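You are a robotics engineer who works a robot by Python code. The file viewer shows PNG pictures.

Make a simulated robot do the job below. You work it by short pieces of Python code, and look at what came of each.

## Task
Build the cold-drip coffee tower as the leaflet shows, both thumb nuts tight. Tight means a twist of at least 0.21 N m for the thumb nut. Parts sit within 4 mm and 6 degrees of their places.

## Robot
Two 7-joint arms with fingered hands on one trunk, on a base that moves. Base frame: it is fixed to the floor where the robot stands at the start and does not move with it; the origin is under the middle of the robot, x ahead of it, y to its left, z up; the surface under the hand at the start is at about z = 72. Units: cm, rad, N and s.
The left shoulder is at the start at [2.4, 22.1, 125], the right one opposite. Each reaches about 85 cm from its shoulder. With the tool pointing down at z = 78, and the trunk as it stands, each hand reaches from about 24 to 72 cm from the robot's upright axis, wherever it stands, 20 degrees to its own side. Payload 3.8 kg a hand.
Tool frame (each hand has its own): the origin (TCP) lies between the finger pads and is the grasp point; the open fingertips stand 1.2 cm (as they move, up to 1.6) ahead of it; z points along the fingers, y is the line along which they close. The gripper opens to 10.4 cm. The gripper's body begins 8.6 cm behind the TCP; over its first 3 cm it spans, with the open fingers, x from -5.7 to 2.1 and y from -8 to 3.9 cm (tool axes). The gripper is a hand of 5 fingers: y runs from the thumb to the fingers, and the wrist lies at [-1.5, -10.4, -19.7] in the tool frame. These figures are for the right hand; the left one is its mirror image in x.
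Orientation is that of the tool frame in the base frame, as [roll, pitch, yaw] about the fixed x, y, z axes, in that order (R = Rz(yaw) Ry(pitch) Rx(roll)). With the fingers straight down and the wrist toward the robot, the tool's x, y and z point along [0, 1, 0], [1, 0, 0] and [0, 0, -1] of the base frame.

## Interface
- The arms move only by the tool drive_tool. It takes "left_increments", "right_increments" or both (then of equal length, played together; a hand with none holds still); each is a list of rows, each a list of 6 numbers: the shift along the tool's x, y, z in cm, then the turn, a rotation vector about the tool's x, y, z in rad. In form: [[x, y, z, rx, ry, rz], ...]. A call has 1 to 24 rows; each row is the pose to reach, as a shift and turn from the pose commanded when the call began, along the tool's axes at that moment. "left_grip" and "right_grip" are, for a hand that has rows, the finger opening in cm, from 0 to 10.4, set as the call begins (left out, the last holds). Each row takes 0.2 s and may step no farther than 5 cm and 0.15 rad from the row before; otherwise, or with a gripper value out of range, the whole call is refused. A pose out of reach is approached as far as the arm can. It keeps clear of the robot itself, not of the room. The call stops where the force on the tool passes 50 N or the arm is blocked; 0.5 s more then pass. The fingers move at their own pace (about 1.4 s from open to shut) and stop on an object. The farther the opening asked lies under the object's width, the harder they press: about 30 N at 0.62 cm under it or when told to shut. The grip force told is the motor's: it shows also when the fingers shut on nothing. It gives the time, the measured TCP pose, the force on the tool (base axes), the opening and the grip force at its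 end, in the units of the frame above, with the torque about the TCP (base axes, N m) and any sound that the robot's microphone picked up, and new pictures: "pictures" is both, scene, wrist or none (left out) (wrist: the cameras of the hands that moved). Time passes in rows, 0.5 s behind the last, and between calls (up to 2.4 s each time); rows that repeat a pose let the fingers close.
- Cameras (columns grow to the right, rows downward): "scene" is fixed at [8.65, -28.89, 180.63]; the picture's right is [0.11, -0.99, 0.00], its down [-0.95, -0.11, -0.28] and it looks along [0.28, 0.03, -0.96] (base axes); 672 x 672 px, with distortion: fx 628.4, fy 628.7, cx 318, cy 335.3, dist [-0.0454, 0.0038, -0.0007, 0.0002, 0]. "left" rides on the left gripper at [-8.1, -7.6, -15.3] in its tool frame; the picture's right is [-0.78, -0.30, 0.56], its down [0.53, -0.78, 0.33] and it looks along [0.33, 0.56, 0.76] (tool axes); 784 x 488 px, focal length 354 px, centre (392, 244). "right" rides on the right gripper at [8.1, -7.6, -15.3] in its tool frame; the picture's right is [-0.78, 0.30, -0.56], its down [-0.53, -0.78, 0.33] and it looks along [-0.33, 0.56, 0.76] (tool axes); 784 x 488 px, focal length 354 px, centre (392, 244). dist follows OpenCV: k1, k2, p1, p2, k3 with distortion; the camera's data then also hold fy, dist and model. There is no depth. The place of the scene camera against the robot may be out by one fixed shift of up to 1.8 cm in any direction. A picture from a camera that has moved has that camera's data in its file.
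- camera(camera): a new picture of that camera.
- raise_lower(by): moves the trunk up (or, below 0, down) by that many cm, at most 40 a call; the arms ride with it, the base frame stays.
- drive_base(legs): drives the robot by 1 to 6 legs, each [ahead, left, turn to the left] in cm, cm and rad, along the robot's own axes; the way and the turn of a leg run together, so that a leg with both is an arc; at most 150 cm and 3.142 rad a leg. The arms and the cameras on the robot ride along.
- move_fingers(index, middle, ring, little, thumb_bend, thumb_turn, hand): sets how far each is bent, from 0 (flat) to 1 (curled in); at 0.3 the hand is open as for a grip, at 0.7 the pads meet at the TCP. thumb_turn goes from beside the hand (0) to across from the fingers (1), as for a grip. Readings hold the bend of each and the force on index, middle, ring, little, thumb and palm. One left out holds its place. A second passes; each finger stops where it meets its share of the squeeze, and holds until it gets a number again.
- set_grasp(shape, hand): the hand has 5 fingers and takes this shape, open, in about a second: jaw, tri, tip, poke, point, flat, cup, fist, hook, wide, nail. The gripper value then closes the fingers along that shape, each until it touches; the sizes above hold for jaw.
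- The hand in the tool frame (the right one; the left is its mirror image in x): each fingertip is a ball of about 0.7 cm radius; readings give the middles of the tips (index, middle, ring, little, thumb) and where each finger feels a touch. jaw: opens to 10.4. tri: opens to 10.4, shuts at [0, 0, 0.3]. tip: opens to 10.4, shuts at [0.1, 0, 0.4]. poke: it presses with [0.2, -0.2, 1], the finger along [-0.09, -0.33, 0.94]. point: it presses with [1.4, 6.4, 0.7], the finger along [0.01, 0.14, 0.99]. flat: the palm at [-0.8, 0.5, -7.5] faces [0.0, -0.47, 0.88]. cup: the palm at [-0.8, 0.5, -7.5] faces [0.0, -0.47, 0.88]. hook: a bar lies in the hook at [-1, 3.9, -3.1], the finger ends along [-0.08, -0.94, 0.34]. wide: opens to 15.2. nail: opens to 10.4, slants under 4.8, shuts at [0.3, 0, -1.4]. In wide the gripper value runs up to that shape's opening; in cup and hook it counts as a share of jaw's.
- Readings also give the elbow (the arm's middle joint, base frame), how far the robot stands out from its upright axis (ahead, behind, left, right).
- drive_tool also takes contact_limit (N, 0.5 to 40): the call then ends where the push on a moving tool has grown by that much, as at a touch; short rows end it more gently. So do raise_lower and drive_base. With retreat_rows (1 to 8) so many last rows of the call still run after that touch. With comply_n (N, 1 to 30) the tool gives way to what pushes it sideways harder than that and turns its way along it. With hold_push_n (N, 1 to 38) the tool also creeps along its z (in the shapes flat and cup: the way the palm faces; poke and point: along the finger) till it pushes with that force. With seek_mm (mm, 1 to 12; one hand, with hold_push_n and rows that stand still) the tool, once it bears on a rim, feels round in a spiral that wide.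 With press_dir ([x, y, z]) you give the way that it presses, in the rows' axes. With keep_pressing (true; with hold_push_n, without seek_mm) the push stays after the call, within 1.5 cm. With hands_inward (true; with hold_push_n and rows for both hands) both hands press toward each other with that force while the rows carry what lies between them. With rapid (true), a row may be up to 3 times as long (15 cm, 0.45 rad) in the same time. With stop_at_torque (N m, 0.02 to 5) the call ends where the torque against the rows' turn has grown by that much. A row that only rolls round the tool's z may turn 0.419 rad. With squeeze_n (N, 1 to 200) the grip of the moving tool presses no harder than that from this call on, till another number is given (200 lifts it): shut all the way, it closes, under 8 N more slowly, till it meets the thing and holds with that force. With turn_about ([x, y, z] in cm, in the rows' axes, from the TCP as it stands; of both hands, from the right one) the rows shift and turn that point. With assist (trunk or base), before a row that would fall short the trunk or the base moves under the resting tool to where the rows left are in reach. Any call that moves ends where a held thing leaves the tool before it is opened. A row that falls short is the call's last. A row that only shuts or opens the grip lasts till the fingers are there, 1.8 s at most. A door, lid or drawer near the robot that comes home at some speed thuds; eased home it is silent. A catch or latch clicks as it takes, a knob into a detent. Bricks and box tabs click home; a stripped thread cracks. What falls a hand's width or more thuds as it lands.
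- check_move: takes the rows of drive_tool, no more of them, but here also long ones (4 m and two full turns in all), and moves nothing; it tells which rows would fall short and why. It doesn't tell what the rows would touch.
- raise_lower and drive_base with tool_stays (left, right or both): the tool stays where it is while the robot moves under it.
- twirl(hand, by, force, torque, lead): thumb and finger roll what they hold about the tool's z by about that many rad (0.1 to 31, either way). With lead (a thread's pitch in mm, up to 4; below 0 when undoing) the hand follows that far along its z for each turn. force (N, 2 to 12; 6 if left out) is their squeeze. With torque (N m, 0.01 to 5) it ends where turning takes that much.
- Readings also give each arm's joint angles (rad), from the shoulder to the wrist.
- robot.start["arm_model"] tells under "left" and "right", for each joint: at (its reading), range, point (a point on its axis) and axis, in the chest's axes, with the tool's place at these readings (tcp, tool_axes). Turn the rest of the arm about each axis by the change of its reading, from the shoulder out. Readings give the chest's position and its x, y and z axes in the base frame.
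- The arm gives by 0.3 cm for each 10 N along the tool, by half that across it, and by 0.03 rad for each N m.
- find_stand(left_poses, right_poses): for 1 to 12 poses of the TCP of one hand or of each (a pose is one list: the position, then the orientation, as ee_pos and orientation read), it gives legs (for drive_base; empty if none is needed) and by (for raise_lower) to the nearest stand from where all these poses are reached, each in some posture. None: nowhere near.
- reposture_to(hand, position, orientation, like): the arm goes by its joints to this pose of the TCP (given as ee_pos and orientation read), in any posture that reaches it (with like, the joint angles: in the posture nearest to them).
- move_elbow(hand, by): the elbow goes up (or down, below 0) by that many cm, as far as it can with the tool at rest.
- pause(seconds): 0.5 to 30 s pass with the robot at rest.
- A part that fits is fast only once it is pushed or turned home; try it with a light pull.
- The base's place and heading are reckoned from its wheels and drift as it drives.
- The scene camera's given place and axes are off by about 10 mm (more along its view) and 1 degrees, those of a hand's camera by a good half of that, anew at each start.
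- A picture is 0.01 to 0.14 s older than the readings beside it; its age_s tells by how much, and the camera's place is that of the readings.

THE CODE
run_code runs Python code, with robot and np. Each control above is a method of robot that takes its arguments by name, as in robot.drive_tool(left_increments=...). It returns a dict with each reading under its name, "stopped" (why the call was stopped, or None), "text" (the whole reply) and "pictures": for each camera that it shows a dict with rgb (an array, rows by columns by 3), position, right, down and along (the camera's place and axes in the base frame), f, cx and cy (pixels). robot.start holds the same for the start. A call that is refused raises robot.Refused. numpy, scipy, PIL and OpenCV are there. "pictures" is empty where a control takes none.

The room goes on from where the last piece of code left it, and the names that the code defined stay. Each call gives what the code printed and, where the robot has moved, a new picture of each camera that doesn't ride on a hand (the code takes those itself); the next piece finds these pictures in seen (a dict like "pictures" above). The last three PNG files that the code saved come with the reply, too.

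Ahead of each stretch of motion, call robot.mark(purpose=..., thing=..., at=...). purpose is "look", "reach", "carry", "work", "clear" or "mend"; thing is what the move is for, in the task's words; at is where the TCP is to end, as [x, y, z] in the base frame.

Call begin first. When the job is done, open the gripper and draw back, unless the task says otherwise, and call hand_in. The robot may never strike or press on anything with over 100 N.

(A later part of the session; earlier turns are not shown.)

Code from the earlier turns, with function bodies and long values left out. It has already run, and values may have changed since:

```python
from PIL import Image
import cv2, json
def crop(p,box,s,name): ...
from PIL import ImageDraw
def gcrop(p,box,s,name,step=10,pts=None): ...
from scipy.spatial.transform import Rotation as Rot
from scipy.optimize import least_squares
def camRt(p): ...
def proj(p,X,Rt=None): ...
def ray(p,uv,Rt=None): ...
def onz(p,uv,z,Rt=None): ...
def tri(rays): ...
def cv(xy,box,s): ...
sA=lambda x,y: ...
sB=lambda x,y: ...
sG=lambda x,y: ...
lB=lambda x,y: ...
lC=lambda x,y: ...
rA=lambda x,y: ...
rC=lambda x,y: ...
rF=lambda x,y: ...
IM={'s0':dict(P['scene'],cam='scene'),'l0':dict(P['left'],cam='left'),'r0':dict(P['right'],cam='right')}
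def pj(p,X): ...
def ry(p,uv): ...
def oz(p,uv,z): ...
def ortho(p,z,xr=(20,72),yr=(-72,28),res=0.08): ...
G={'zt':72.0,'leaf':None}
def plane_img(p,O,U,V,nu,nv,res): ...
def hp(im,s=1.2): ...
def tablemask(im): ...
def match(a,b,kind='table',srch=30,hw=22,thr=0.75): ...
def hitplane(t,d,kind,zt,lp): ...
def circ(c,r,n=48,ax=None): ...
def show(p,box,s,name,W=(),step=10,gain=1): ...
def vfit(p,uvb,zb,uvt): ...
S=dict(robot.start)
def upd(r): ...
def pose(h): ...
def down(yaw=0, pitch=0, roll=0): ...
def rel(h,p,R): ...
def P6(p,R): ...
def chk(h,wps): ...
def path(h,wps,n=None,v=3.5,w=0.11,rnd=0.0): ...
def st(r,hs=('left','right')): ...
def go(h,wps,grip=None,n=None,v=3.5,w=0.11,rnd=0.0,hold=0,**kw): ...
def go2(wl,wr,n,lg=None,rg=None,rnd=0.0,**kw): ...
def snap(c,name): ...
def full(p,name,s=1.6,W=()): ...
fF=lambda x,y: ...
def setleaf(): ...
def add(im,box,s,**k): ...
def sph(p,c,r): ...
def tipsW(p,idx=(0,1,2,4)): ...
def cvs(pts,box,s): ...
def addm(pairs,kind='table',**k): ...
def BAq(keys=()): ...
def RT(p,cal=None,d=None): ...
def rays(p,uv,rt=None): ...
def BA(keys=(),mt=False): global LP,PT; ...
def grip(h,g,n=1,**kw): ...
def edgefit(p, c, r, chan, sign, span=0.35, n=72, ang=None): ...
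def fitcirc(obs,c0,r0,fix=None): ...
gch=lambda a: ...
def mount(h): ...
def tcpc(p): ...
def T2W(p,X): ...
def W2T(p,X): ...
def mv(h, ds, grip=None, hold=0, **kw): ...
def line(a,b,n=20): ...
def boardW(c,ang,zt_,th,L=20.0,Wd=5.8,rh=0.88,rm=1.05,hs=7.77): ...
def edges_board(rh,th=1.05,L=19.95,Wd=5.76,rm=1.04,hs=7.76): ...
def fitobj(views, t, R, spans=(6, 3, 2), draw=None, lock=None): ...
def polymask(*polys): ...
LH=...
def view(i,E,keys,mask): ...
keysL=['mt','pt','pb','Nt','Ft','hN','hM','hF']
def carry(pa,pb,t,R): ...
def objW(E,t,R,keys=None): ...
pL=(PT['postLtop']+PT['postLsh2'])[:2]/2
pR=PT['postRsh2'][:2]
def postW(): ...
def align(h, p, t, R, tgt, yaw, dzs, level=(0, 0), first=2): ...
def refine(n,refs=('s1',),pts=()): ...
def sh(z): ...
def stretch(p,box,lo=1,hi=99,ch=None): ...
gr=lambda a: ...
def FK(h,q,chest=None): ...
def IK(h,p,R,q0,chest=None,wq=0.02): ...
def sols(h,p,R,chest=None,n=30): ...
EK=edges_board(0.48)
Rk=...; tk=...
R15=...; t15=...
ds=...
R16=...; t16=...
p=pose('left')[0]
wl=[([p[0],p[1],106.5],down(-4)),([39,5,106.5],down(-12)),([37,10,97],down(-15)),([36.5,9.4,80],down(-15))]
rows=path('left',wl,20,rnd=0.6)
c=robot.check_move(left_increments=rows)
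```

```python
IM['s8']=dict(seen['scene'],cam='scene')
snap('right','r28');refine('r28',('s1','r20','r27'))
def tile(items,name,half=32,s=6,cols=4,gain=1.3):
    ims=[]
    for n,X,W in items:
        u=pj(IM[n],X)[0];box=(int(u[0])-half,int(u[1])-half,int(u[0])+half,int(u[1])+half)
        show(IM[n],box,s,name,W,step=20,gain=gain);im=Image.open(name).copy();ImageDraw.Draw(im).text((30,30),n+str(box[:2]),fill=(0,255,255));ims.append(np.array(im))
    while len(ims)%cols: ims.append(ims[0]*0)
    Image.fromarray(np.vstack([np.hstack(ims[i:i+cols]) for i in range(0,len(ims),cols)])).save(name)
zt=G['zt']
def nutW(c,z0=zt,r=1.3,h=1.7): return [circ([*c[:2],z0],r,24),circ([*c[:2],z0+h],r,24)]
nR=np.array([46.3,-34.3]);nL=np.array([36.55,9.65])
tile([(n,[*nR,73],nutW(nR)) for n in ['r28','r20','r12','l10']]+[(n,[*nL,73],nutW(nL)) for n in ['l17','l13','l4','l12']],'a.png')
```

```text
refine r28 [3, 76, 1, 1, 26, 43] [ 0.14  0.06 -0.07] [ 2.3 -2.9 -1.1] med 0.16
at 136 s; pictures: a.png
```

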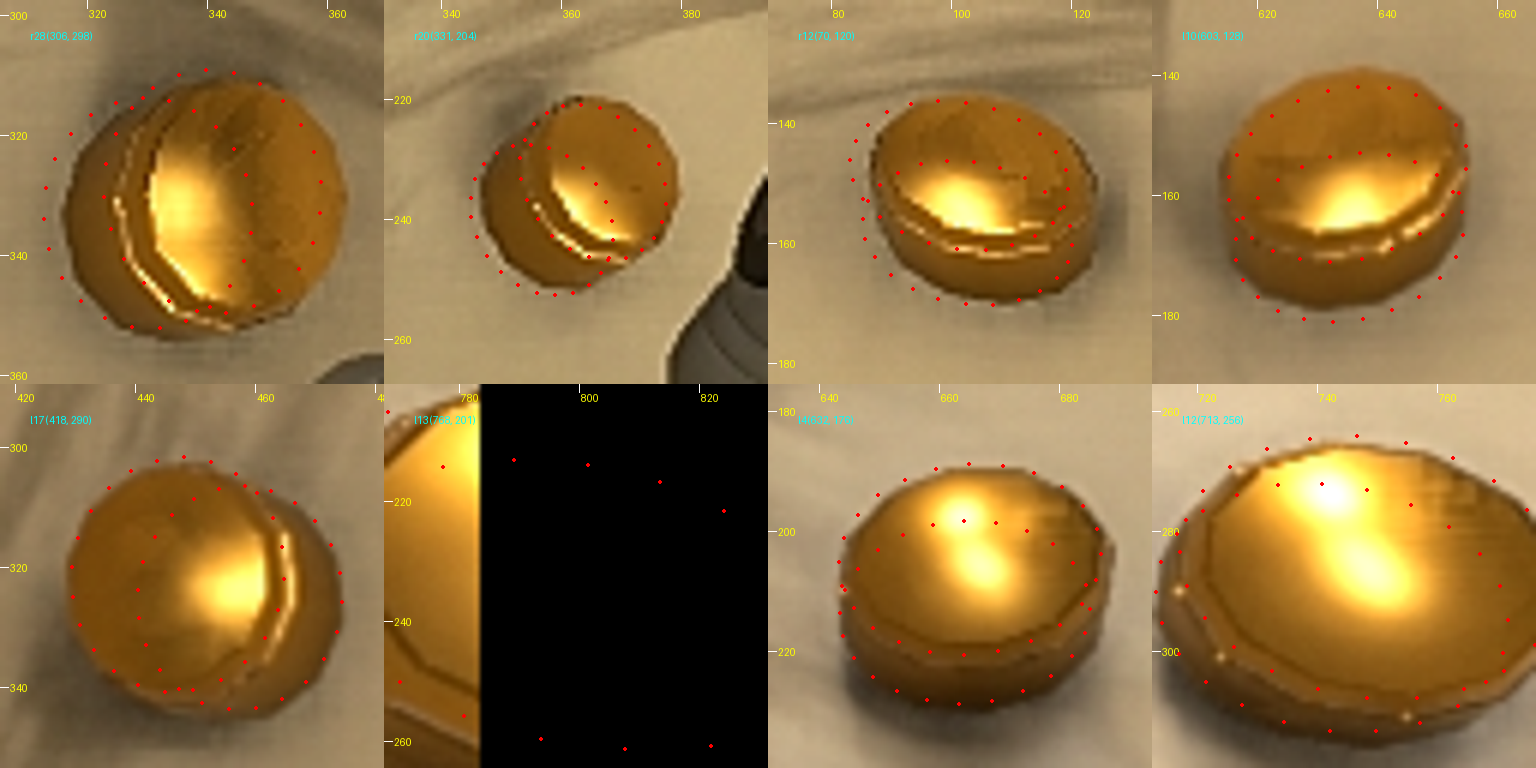

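```python
def sil(n,X,half=36):
    p=IM[n];u=pj(p,X)[0].astype(int);x0,y0=u[0]-half,u[1]-half
    a=cv2.resize(p['rgb'][y0:y0+2*half,x0:x0+2*half],None,fx=4,fy=4,interpolation=cv2.INTER_CUBIC).astype(float)
    m=((a[...,2]/(a[...,0]+1))<0.40).astype(np.uint8)
    m=cv2.morphologyEx(m,cv2.MORPH_OPEN,np.ones((5,5)))
    cs,_=cv2.findContours(m,cv2.RETR_EXTERNAL,cv2.CHAIN_APPROX_NONE)
    c=max(cs,key=lambda c:cv2.contourArea(cv2.convexHull(c))*(cv2.pointPolygonTest(cv2.convexHull(c),(4.*half,4.*half),False)>=0))
    return (c[:,0]+.5)/4+[x0,y0]
DIRS=np.c_[np.cos(np.linspace(0,2*np.pi,36,endpoint=False)),np.sin(np.linspace(0,2*np.pi,36,endpoint=False))]
sR_={n:sil(n,[*nR,73]) for n in ['r28','r20','r12','l10','r19','l7']};sL_={n:sil(n,[*nL,73]) for n in ['l17','l4','l2','l1']}
def f(x):
    e=[]
    for c,ss in [(x[:2],sR_),(x[2:4],sL_)]:
        W=np.vstack([circ([*c,zt+x[8]],x[4]),circ([*c,zt+x[5]],x[4]),circ([*c,zt+x[6]],x[7])])
        for n,q in ss.items(): e.append((pj(IM[n],W)@DIRS.T).max(0)-(q@DIRS.T).max(0))
    return np.r_[np.concatenate(e),(x[5]-1.55)*10,(x[7]-1.2)*30]
s=least_squares(f,np.r_[nR,nL,1.33,1.5,2.0,1.2,0.05],loss='soft_l1',f_scale=.5);print(s.x,np.median(np.abs(s.fun)))
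nR,nL=s.x[:2],s.x[2:4];NUT=s.x[4:]
def nutW(c,z0=None): 
    z0=zt if z0 is None else z0
    return [circ([*c[:2],z0+NUT[4]],NUT[0],24),circ([*c[:2],z0+NUT[1]],NUT[0],24),circ([*c[:2],z0+NUT[2]],NUT[3],24)]
tile([(n,[*nR,73],nutW(nR)) for n in ['r28','r20','r12','l10']]+[(n,[*nL,73],nutW(nL)) for n in ['l17','l2','l4','l12']],'a.png')
print(tcpc(IM['r28'])[0],tcpc(IM['l17'])[0],pose('right')[0],pose('left')[0])
```

```text
[ 46.564 -34.454  36.534   9.746   1.318   1.623   1.88    1.204  -0.097] 0.19827293413518987
[ 46.104 -34.456  79.843] [36.326  9.258 80.17 ] [ 46.05 -34.44  79.99] [36.42  9.15 80.1 ]
at 136 s; pictures: a.png
```

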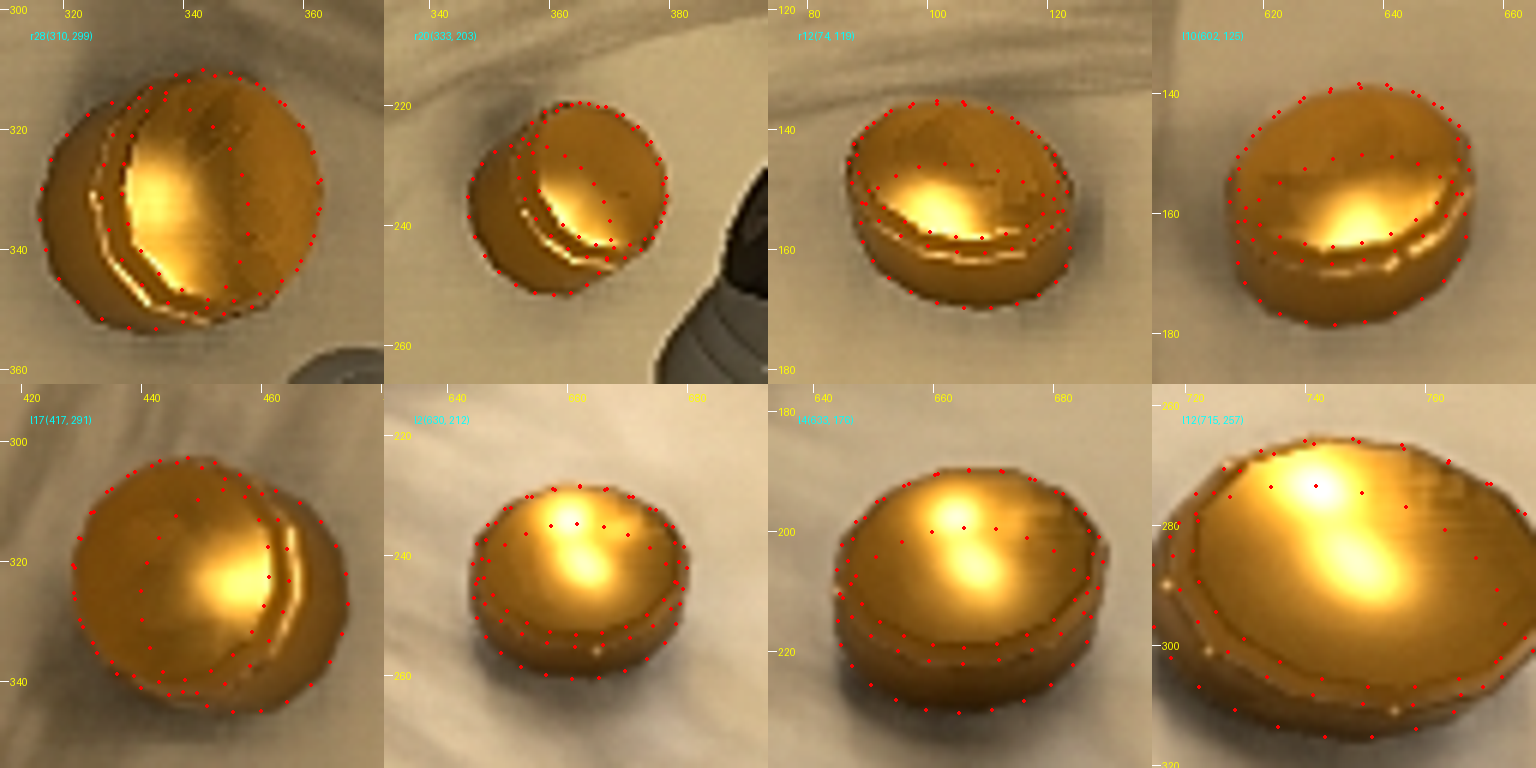

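```python
robot.mark(purpose='reach',thing='right thumb nut',at=[float(nR[0]),float(nR[1]),73.3])
r=upd(robot.set_grasp(shape='tip',hand='right'));print(r['right_fingertips'],r['right_opening'])
p=(tcpc(IM['r28'])[0]+pose('right')[0])/2
d=np.r_[nR,75.6]-p
r=mv('right',[d*f for f in [0.1,0.3,0.55,0.8,0.95,1]],grip=4.2);print(r['right_fingertips'])
snap('right','r29');refine('r29',('r28',));print(tcpc(IM['r29'])[0])
show(IM['r29'],(290,230,470,410),6.5,'a.png',nutW(nR)+tipsW(IM['r29'],(0,4)),step=20,gain=1.2)
```

```text
[[0.05, 5.79, 0.29], [-0.93, -0.44, -4.4], [-2.47, -0.73, -5.57], [-3.59, -0.87, -6.21], [0.01, -5.92, 0.13]] 9.37
t 138.4 stopped: None {}
  right [ 46.51 -34.51  75.69] tilt/yaw [ 0.1  0.1 45.3] F [-0.2, 0.6, 0.3] M [0.01, 0.01, 0.0] open 4.15 gf 0.0 ff [0.0, 0.0, 0.0, 0.0, 0.0, 0.0]
   [] 
[[-0.08, 2.73, 0.39], [-0.85, -0.39, -4.65], [-2.51, -0.69, -5.52], [-3.78, -0.85, -6.2], [-0.05, -2.82, 0.35]]
refine r29 [11, 31] [0.22 0.18 0.03] [ 1.1 -0.2  0.9] med 0.18
[ 46.595 -34.479  75.615]
at 138 s; pictures: scene, a.png
```

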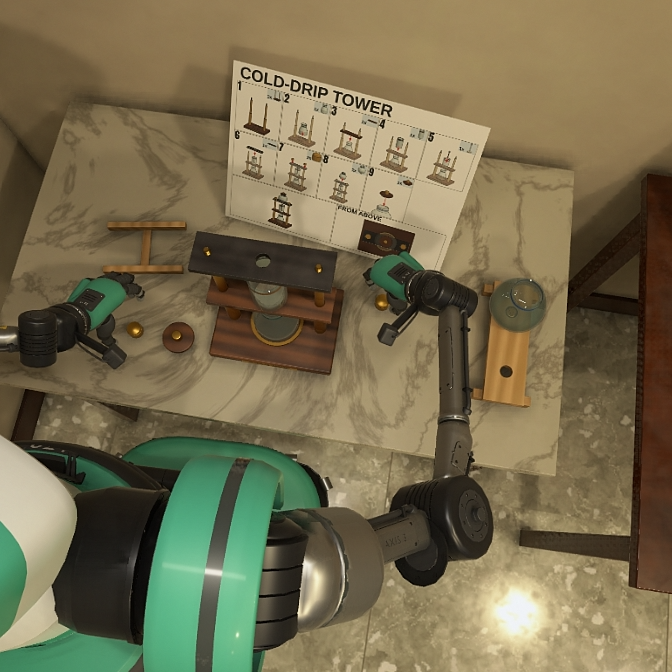

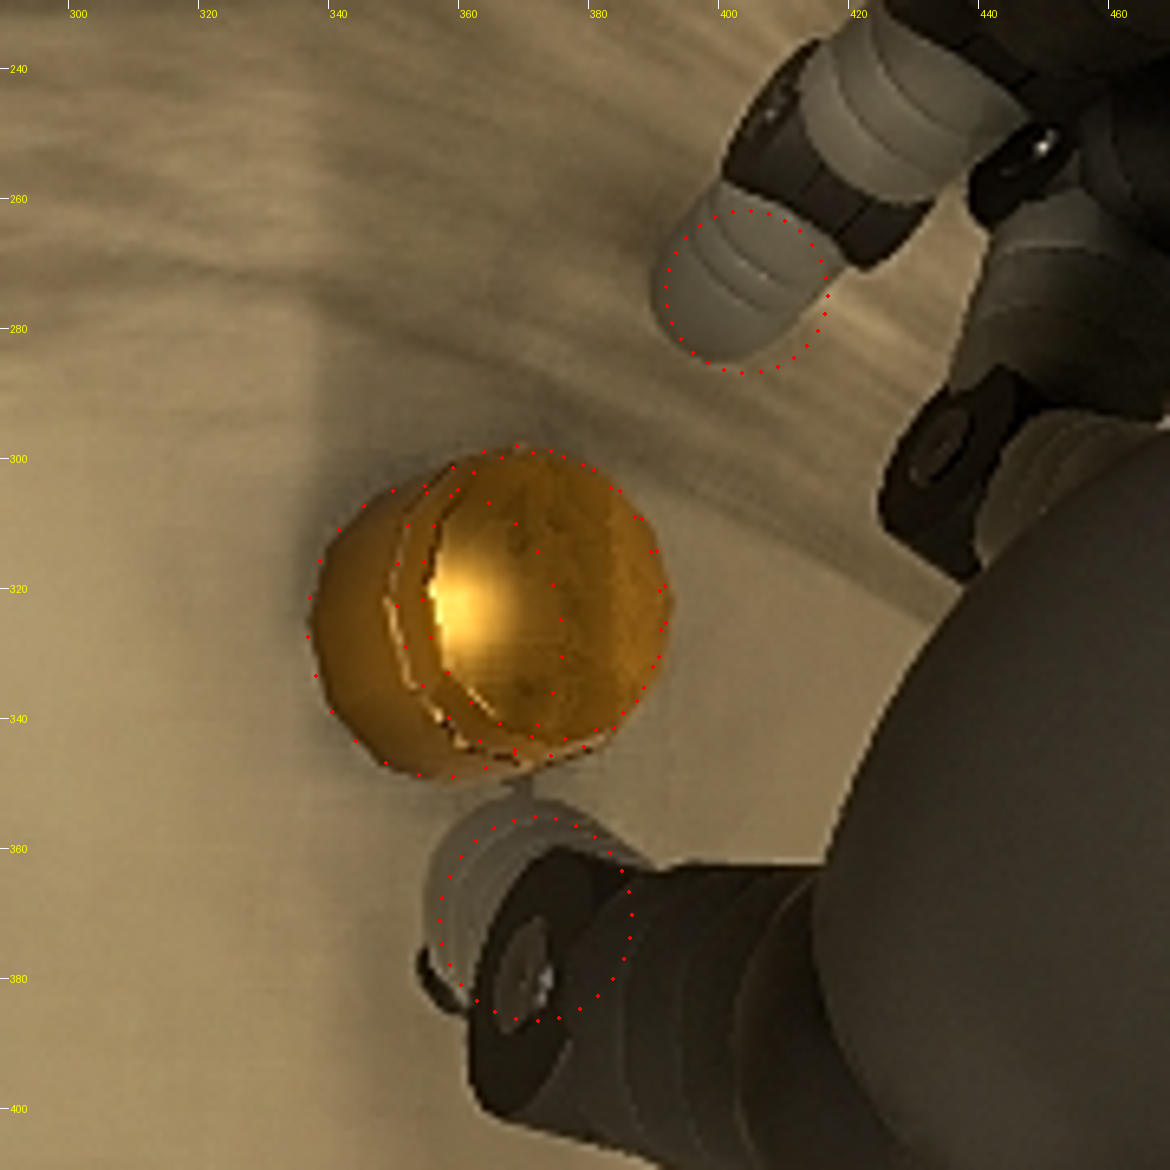

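```python
r=mv('right',[[0,0.02,-z] for z in [0.6,1.3,1.9,2.2,2.33]],contact_limit=4)
if not r['stopped']:
    grip('right',0,n=3,squeeze_n=10)
    snap('right','r30');refine('r30',('r28','r29'));print(tcpc(IM['r30'])[0])
    show(IM['r30'],(310,230,490,410),6.5,'a.png',nutW(nR),step=20,gain=1.2)
for y in [45,30,15]:
    chk('right',[([46.5,-34.5,80],down(45)),([46,-34,104],down(y)),([40.1,-23.75,107],down(y)),([40.1,-23.75,102.5],down(y))])
```

```text
t 139.9 stopped: None {}
  right [ 46.56 -34.36  73.32] tilt/yaw [ 0.1  0.1 45.3] F [0.5, 0.1, 0.1] M [-0.01, 0.0, 0.0] open 4.16 gf 0.1 ff [0.0, 0.0, 0.0, 0.0, 0.0, 0.0]
   [] 
t 141.6 stopped: None {}
  right [ 46.58 -34.34  73.29] tilt/yaw [ 0.1  0.1 45.3] F [-0.3, 0.3, 0.5] M [-0.03, 0.04, 0.0] open 2.31 gf 10.0 ff [8.8, 0.0, 0.0, 0.0, 8.9, 0.0]
  tips [[-0.03, 1.73, 0.47], [-0.9, -0.42, -5.3], [-2.42, -0.66, -6.01], [-3.6, -0.76, -6.55], [0.07, -2.06, 0.27]] {'right_touch': [[-0.06, 1.22, 0.43], None, None, None, [0.08, -1.44, 0.32]]}
refine r30 [10, 17, 10, 27] [0.2  0.08 0.1 ] [0.3 0.5 1.8] med 0.23
[ 46.546 -34.454  73.298]
every row is in reach
right fingertips at the last pose, as now bent (base frame): [[41.3, -22.6, 102.1], [40.4, -24.7, 107.8], [41.4, -26.1, 108.5], [42.1, -26.9, 109.1], [38.7, -25.2, 102.2]]
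every row is in reach
right fingertips at the last pose, as now bent (base frame): [[41.6, -23.0, 102.1], [40.2, -24.8, 107.8], [40.7, -26.3, 108.5], [41.2, -27.3, 109.1], [38.3, -24.8, 102.2]]
every row is in reach
right fingertips at the last pose, as now bent (base frame): [[41.7, -23.4, 102.1], [39.9, -24.8, 107.8], [40.1, -26.4, 108.5], [40.2, -27.5, 109.1], [38.1, -24.3, 102.2]]
at 142 s; pictures: scene, a.png
```

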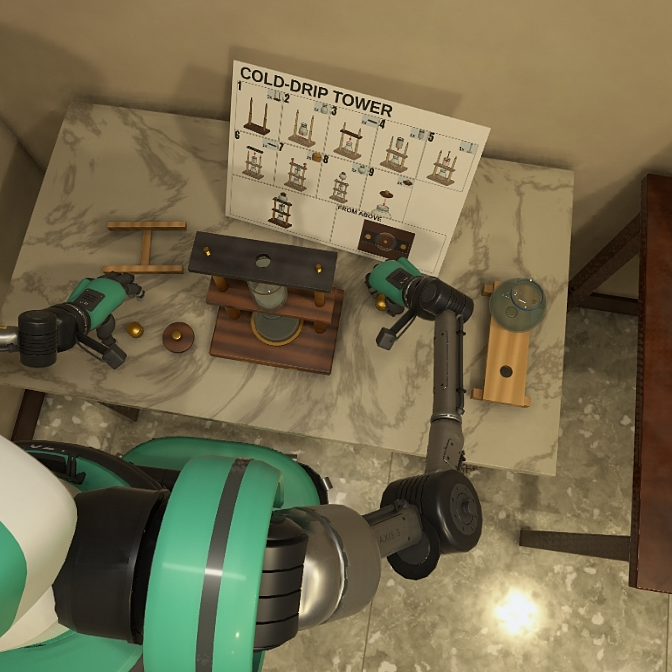

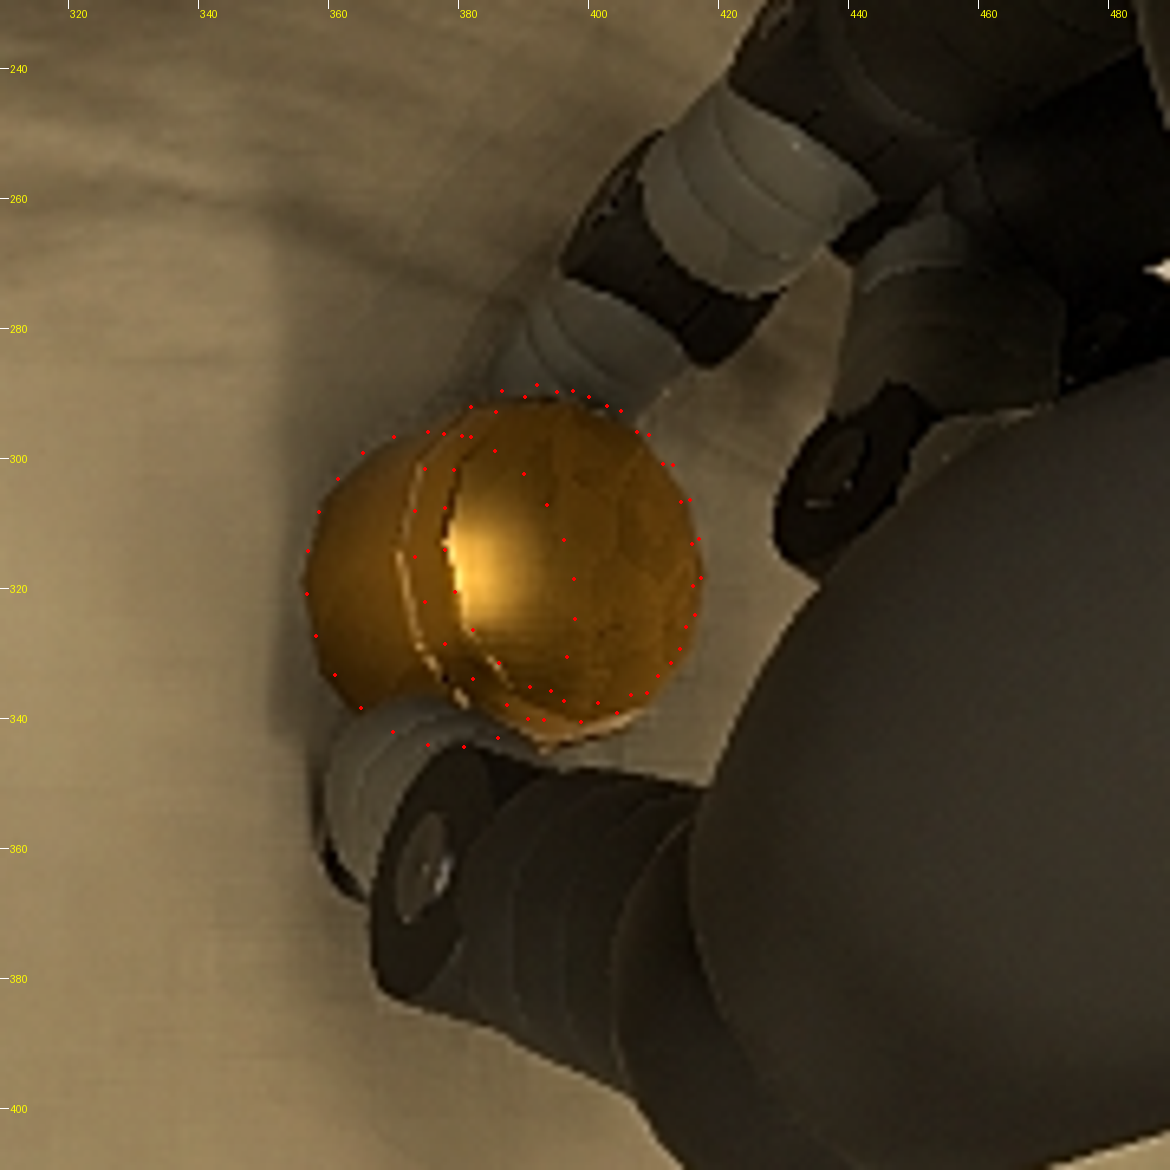

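```python
stR=np.array([40.10,-23.76]);stL=np.array([40.96,-8.22])
robot.mark(purpose='carry',thing='right thumb nut',at=[40.1,-23.76,103.8])
r=go('right',[([46.5,-34.5,80],down(45)),([46,-34,106.8],down(45)),([40.2,-23.7,106.8],down(45)),([40.2,-23.7,105.3],down(45))],n=20,rnd=0.6)
snap('right','r31');refine('r31',('s8','r28'));print(tcpc(IM['r31'])[0],S['right_joint angles'],S['right_elbow'])
nT=[W2T(IM['r30'],w) for w in nutW(nR)]
def studW(q): return [circ([*q,102.68],0.39,16),circ([*q,101.42],0.39,16)]
show(IM['r31'],(310,250,450,390),8,'a.png',[T2W(IM['r31'],w) for w in nT]+studW(stR),step=20,gain=1.4)
full(IM['r31'],'b.png',W=studW(stL)+objW(EK,np.r_[40.53,-15.98,101.42],Rot.from_euler('z',86.8,degrees=True),['mt','pt','Nt','Ft','hM']))
```

```text
t 146.1 stopped: None {}
  right [ 40.22 -23.67 105.1 ] tilt/yaw [-0.1  0.1 44.7] F [1.1, 0.3, 0.0] M [0.0, 0.0, 0.0] open 2.15 gf 10.3 ff [9.0, 0.1, 0.0, 0.0, 8.9, 0.0]
refine r31 [46, 41, 7, 5] [ 0.09  0.06 -0.03] [-0.4 -0.7  0.5] med 0.12
[ 40.307 -23.721 105.192] [0.234, 1.182, -0.089, 2.213, 1.401, -1.248, -0.124] [7.31, -48.95, 115.07]
at 146 s; pictures: scene, a.png, b.png
```

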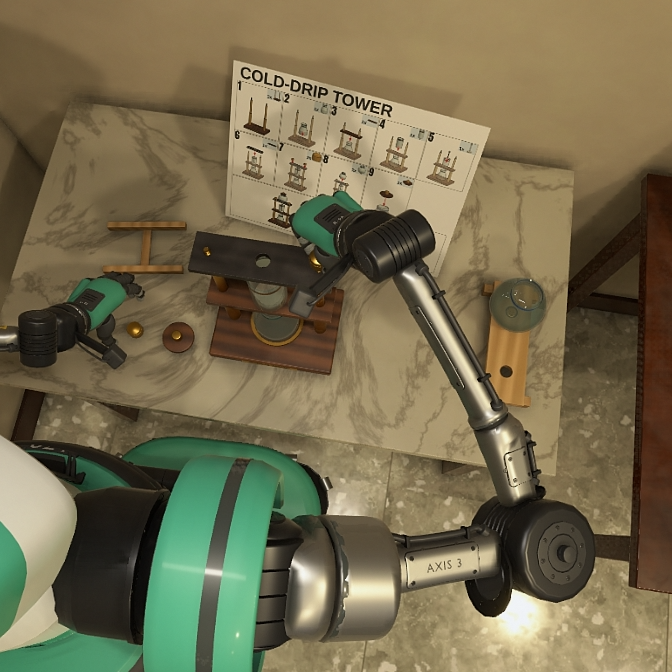

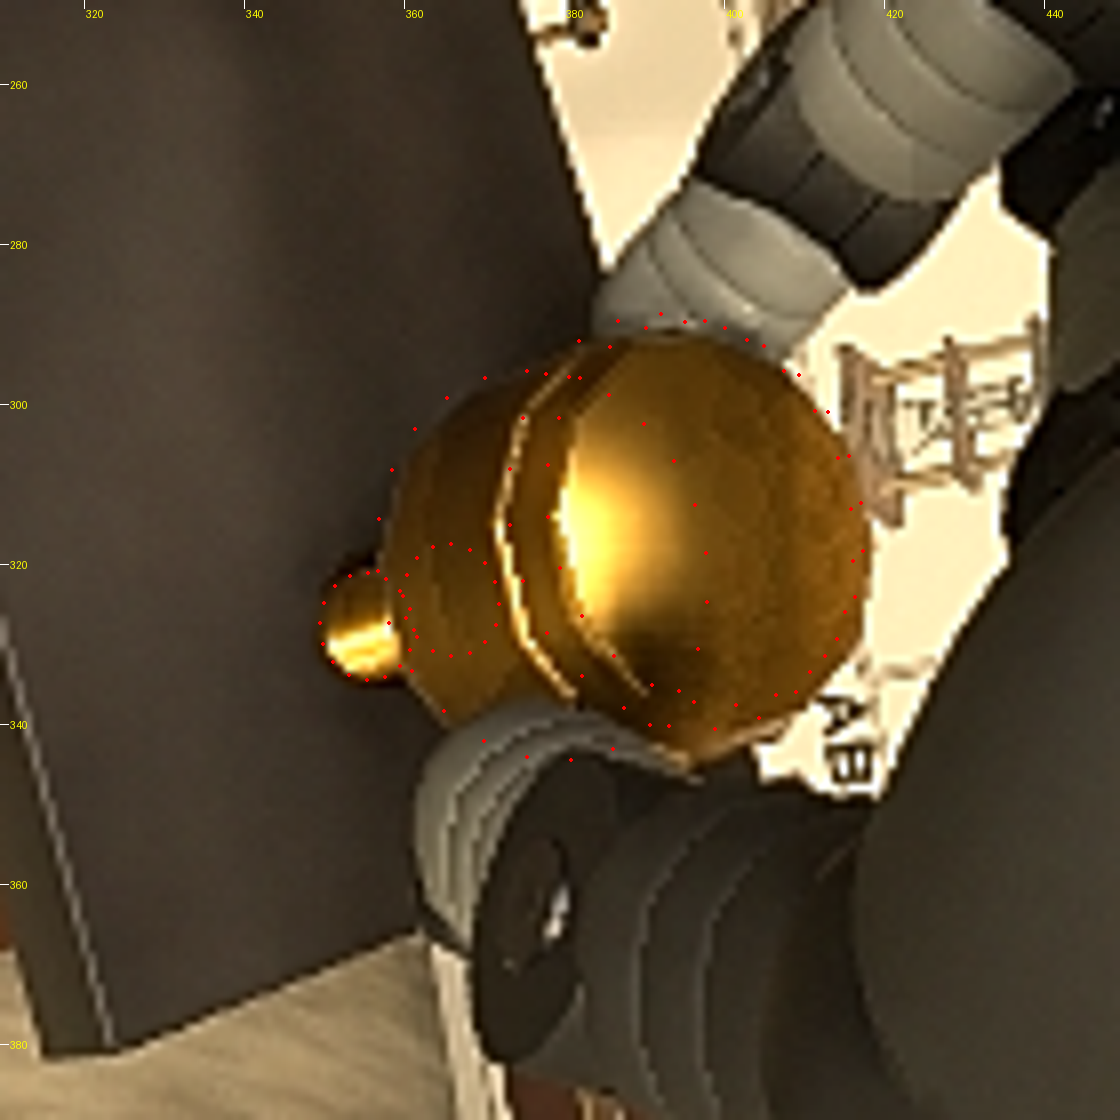

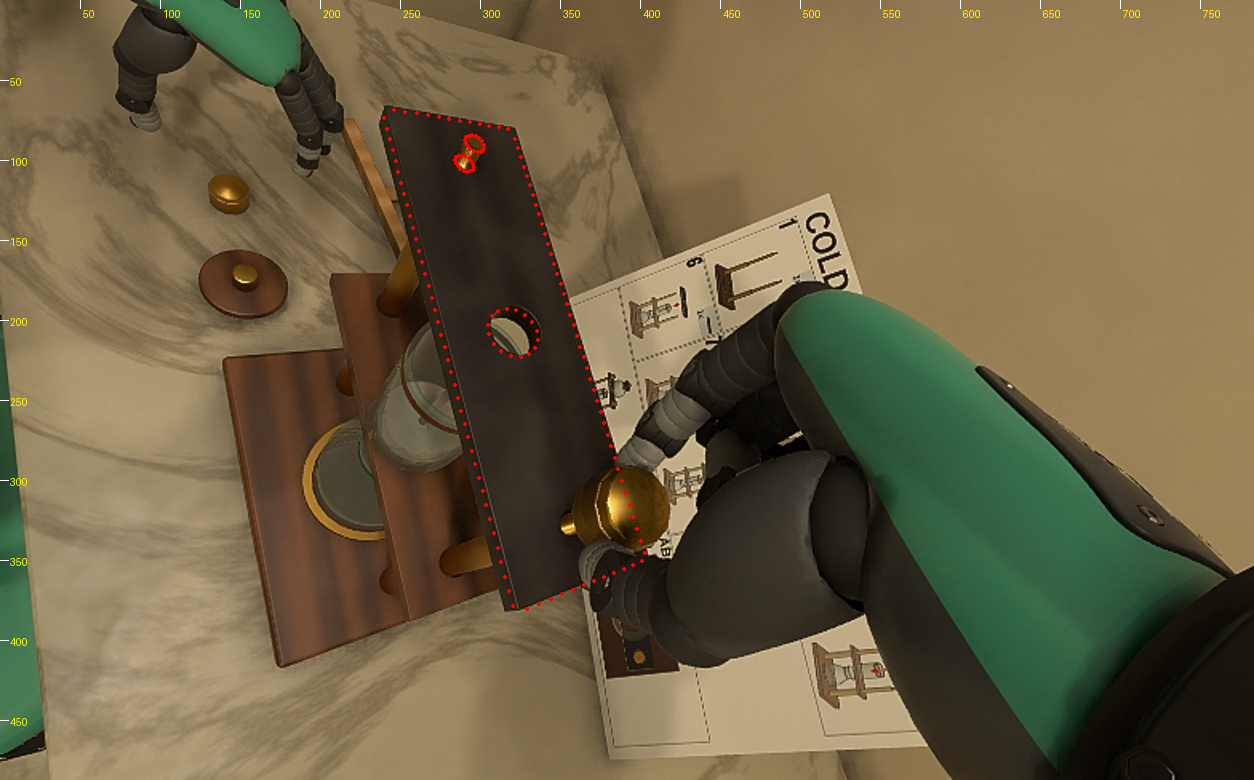

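```python
nb=T2W(IM['r31'],W2T(IM['r30'],[*nR,zt]));nb2=oz(IM['r31'],pj(IM['r31'],nb)[0]+[1.0,2.3],nb[2]);print(nb,nb2,W2T(IM['r31'],nb2))
sb=oz(IM['r31'],cv((366,626),(310,250),8),101.42);print(sb)
d=(stR+sb[:2])/2-nb2[:2];print(d)
r=mv('right',[[*d,-z] for z in [0.25,0.5,0.7,0.9,1.1,1.3,1.5,1.7,1.9,2.1,2.3]],contact_limit=2.5)
snap('right','r32');refine('r32',('s8','r31'));print(tcpc(IM['r32'])[0])
show(IM['r32'],(310,250,450,390),8,'a.png',[T2W(IM['r32'],w) for w in nT]+studW(stR),step=20,gain=1.4)
```

```text
[ 40.333 -23.726 103.766] [ 40.344 -23.861 103.766] [-0.123 -0.068  1.427]
[ 40.091 -23.754 101.42 ]
[-0.249  0.103]
t 148.7 stopped: stopped in row 11 (right hand): the force on the tool changed by as much as was asked; the commanded pose now lies on the row's line, as far along as the tool got {}
  right [ 39.97 -23.69 103.45] tilt/yaw [-0.1  0.1 44.8] F [0.6, 0.0, -0.6] M [0.02, 0.01, 0.06] open 2.15 gf 10.0 ff [10.0, 0.1, 0.0, 0.0, 9.6, 0.0]
   ["stopped in row 11 (right hand): the force on the tool changed by as much as was asked; the commanded pose now lies on the row's line, as far along as the tool got"] 
refine r32 [28, 40, 74, 48] [0.15 0.11 0.02] [-1.2 -0.1 -0.2] med 0.09
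[ 40.042 -23.646 103.447]
at 149 s; pictures: scene, a.png
```

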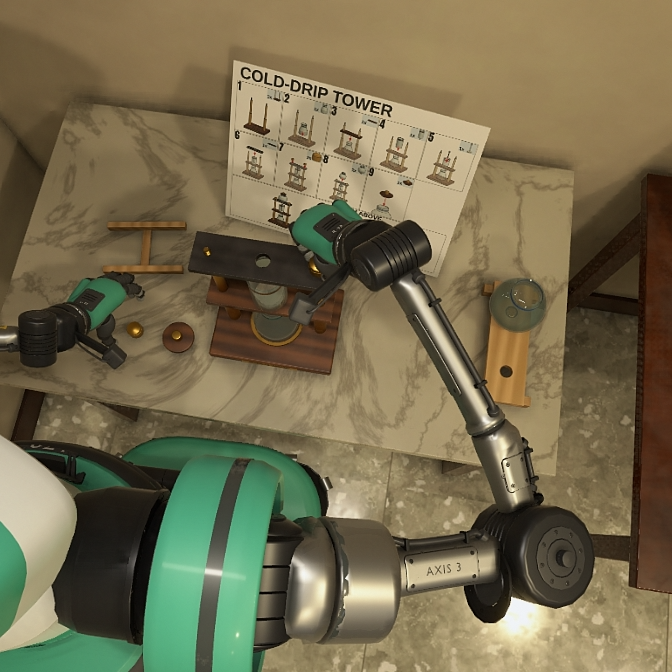

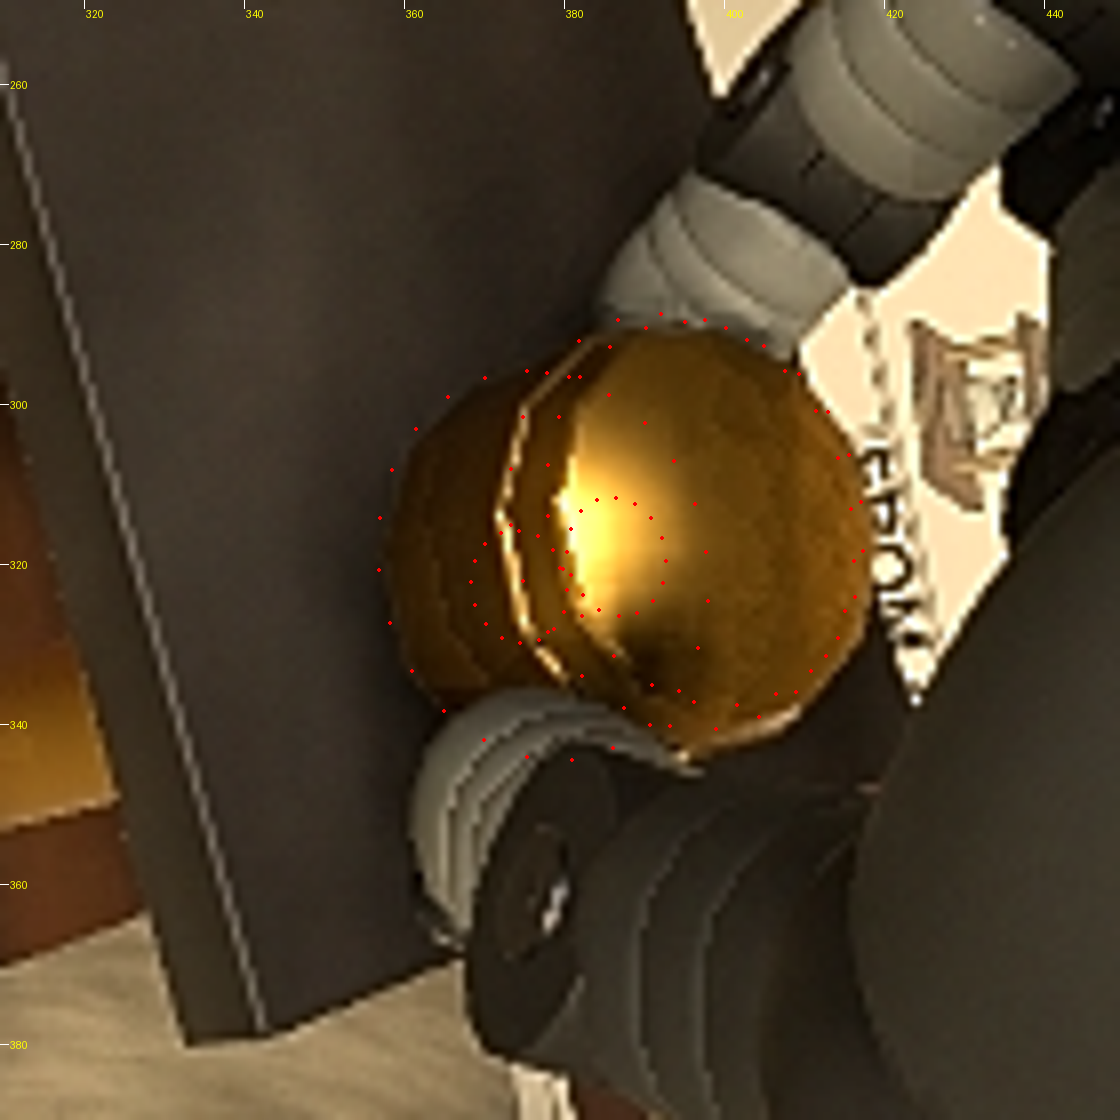

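```python
robot.mark(purpose='work',thing='right thumb nut',at=[40.05,-23.7,102.85])
def tw(h,**k):
    r=upd(robot.twirl(hand=h,**k));st(r,[h]);print('  ',[l for l in r['text'].split('\n') if not l.startswith(('left_','right_','time','trunk t','robot x','stands','chest'))],{k:v for k,v in r.items() if k not in robot.start and 'touch' not in k},r[h+'_fingertips']);return r
r=tw('right',by=6.3,force=7,torque=0.28,lead=1.5)
snap('right','r33');refine('r33',('s8','r31'));print(tcpc(IM['r33'])[0])
show(IM['r33'],(310,250,450,390),8,'a.png',nutW(stR,102.02),step=20,gain=1.4)
```

```text
t 169.2 stopped: None {}
  right [ 39.94 -23.62 103.33] tilt/yaw [-0.1  0.1 44.8] F [-0.4, 0.3, -0.5] M [0.0, 0.03, -0.04] open 2.74 gf 0.1 ff [0.0, 0.0, 0.0, 0.0, 0.0, 0.0]
   ['fingers rolled: 6.336', 'strokes: 10'] {'fingers rolled': 6.336, 'strokes': 10} [[0.77, 2.03, 0.42], [-0.81, -0.22, -5.16], [-2.47, -0.57, -5.93], [-3.59, -0.74, -6.56], [-0.88, -2.19, 0.35]]
refine r33 [28, 30, 73, 42] [0.12 0.08 0.01] [-1.2  0.1 -1. ] med 0.12
[ 40.004 -23.604 103.29 ]
at 169 s; pictures: scene, a.png
```

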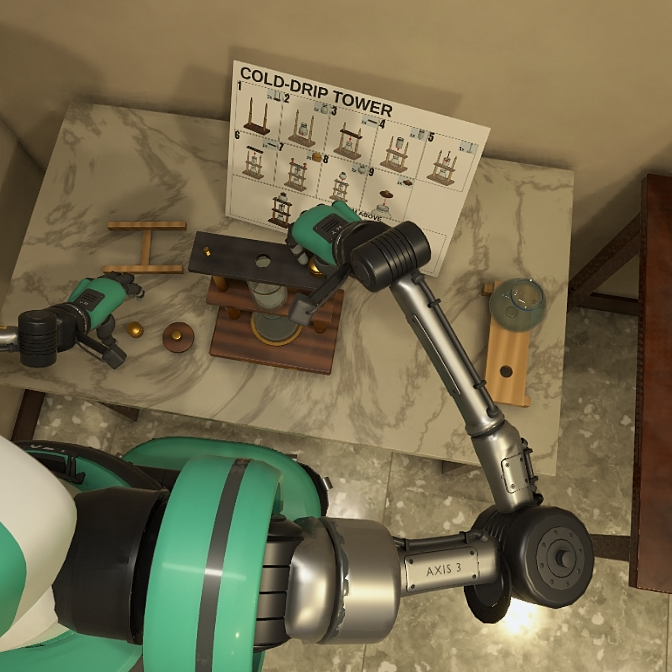

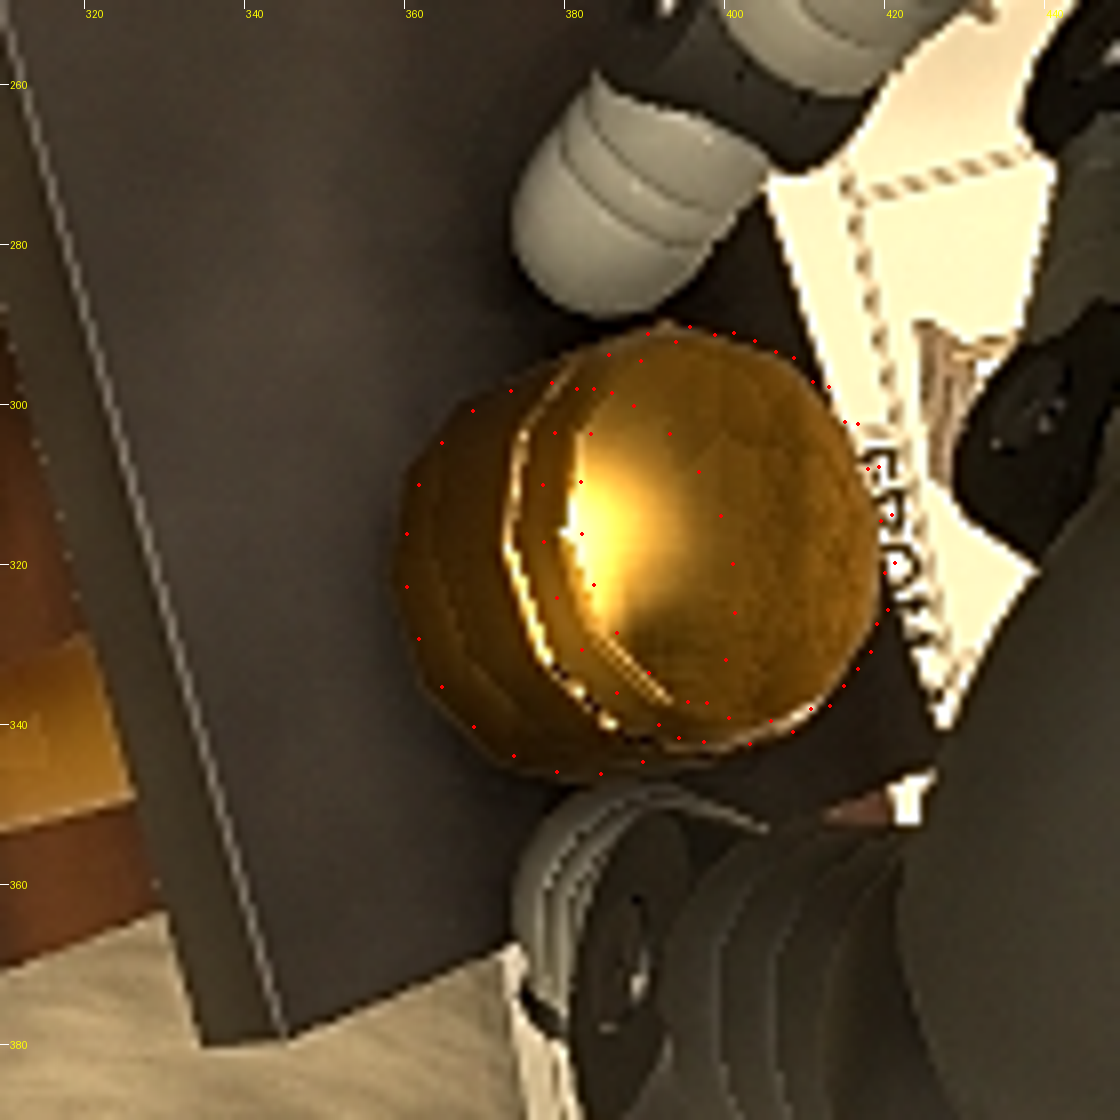

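```python
def nutz(n,c,free=False,z0=101.8,skip=None):
    p=IM[n];u=pj(p,[*c,z0+1])[0].astype(int);half=42;x0,y0=u[0]-half,u[1]-half
    a=cv2.resize(p['rgb'][y0:y0+2*half,x0:x0+2*half],None,fx=4,fy=4,interpolation=cv2.INTER_CUBIC).astype(float)
    m=((a[...,2]/(a[...,0]+1))<0.42).astype(np.uint8);m=cv2.morphologyEx(m,cv2.MORPH_OPEN,np.ones((5,5)))
    cs,_=cv2.findContours(m,cv2.RETR_EXTERNAL,cv2.CHAIN_APPROX_NONE);q=(max(cs,key=cv2.contourArea)[:,0]+.5)/4+[x0,y0]
    def f(x):
        W=np.vstack(nutW(x[:2],x[2]));e=(pj(p,W)@DIRS.T).max(0)-(q@DIRS.T).max(0)
        return np.r_[e,np.tile((x[:2]-c)*(1 if free else 30),5)]
    s=least_squares(f,np.r_[c,z0],loss='cauchy',f_scale=.5);print(n,'nut',s.x,'med',np.median(np.abs(s.fun[:36])).round(2));return s.x
for n in ['r32','r33']: nutz(n,stR);nutz(n,stR,True)
```

```text
r32 nut [ 40.099 -23.752 102.079] med 1.72
r32 nut [ 39.563 -23.763 102.799] med 0.81
r33 nut [ 40.098 -23.762 101.802] med 3.49
r33 nut [ 39.548 -23.746 102.732] med 1.67
at 169 s; pictures: none, as the robot has not moved
```

```python
r=tw('right',by=18.5,force=7,torque=0.28,lead=2.0)
snap('right','r34');refine('r34',('s8','r31'));print(tcpc(IM['r34'])[0])
show(IM['r34'],(310,250,450,390),8,'a.png',nutW(stR,101.42),step=20,gain=1.4)
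```

```text
t 257.6 stopped: None {}
  right [ 41.37 -25.02 102.59] tilt/yaw [ 0.2  0.5 16.6] F [-0.6, -1.1, 2.0] M [-0.01, 0.08, 0.01] open 5.14 gf 0.0 ff [0.1, 0.0, 0.0, 0.0, 2.8, 0.0]
   ['fingers rolled: 15.813', 'strokes: 23'] {'left_mean force': [-0.11, 0.02, 0.1], 'right_mean force': [0.11, -0.94, 2.77], 'fingers rolled': 15.813, 'strokes': 23} [[0.02, 3.36, 0.38], [-0.89, -0.41, -4.71], [-2.46, -0.7, -5.42], [-3.57, -0.71, -6.24], [-0.04, -3.44, 0.39]]
refine r34 [30, 46, 27, 41] [0.11 0.06 0.22] [-0.7 -1.1 -0.2] med 0.1
[ 41.448 -25.052 102.757]
at 258 s; pictures: scene, a.png
```

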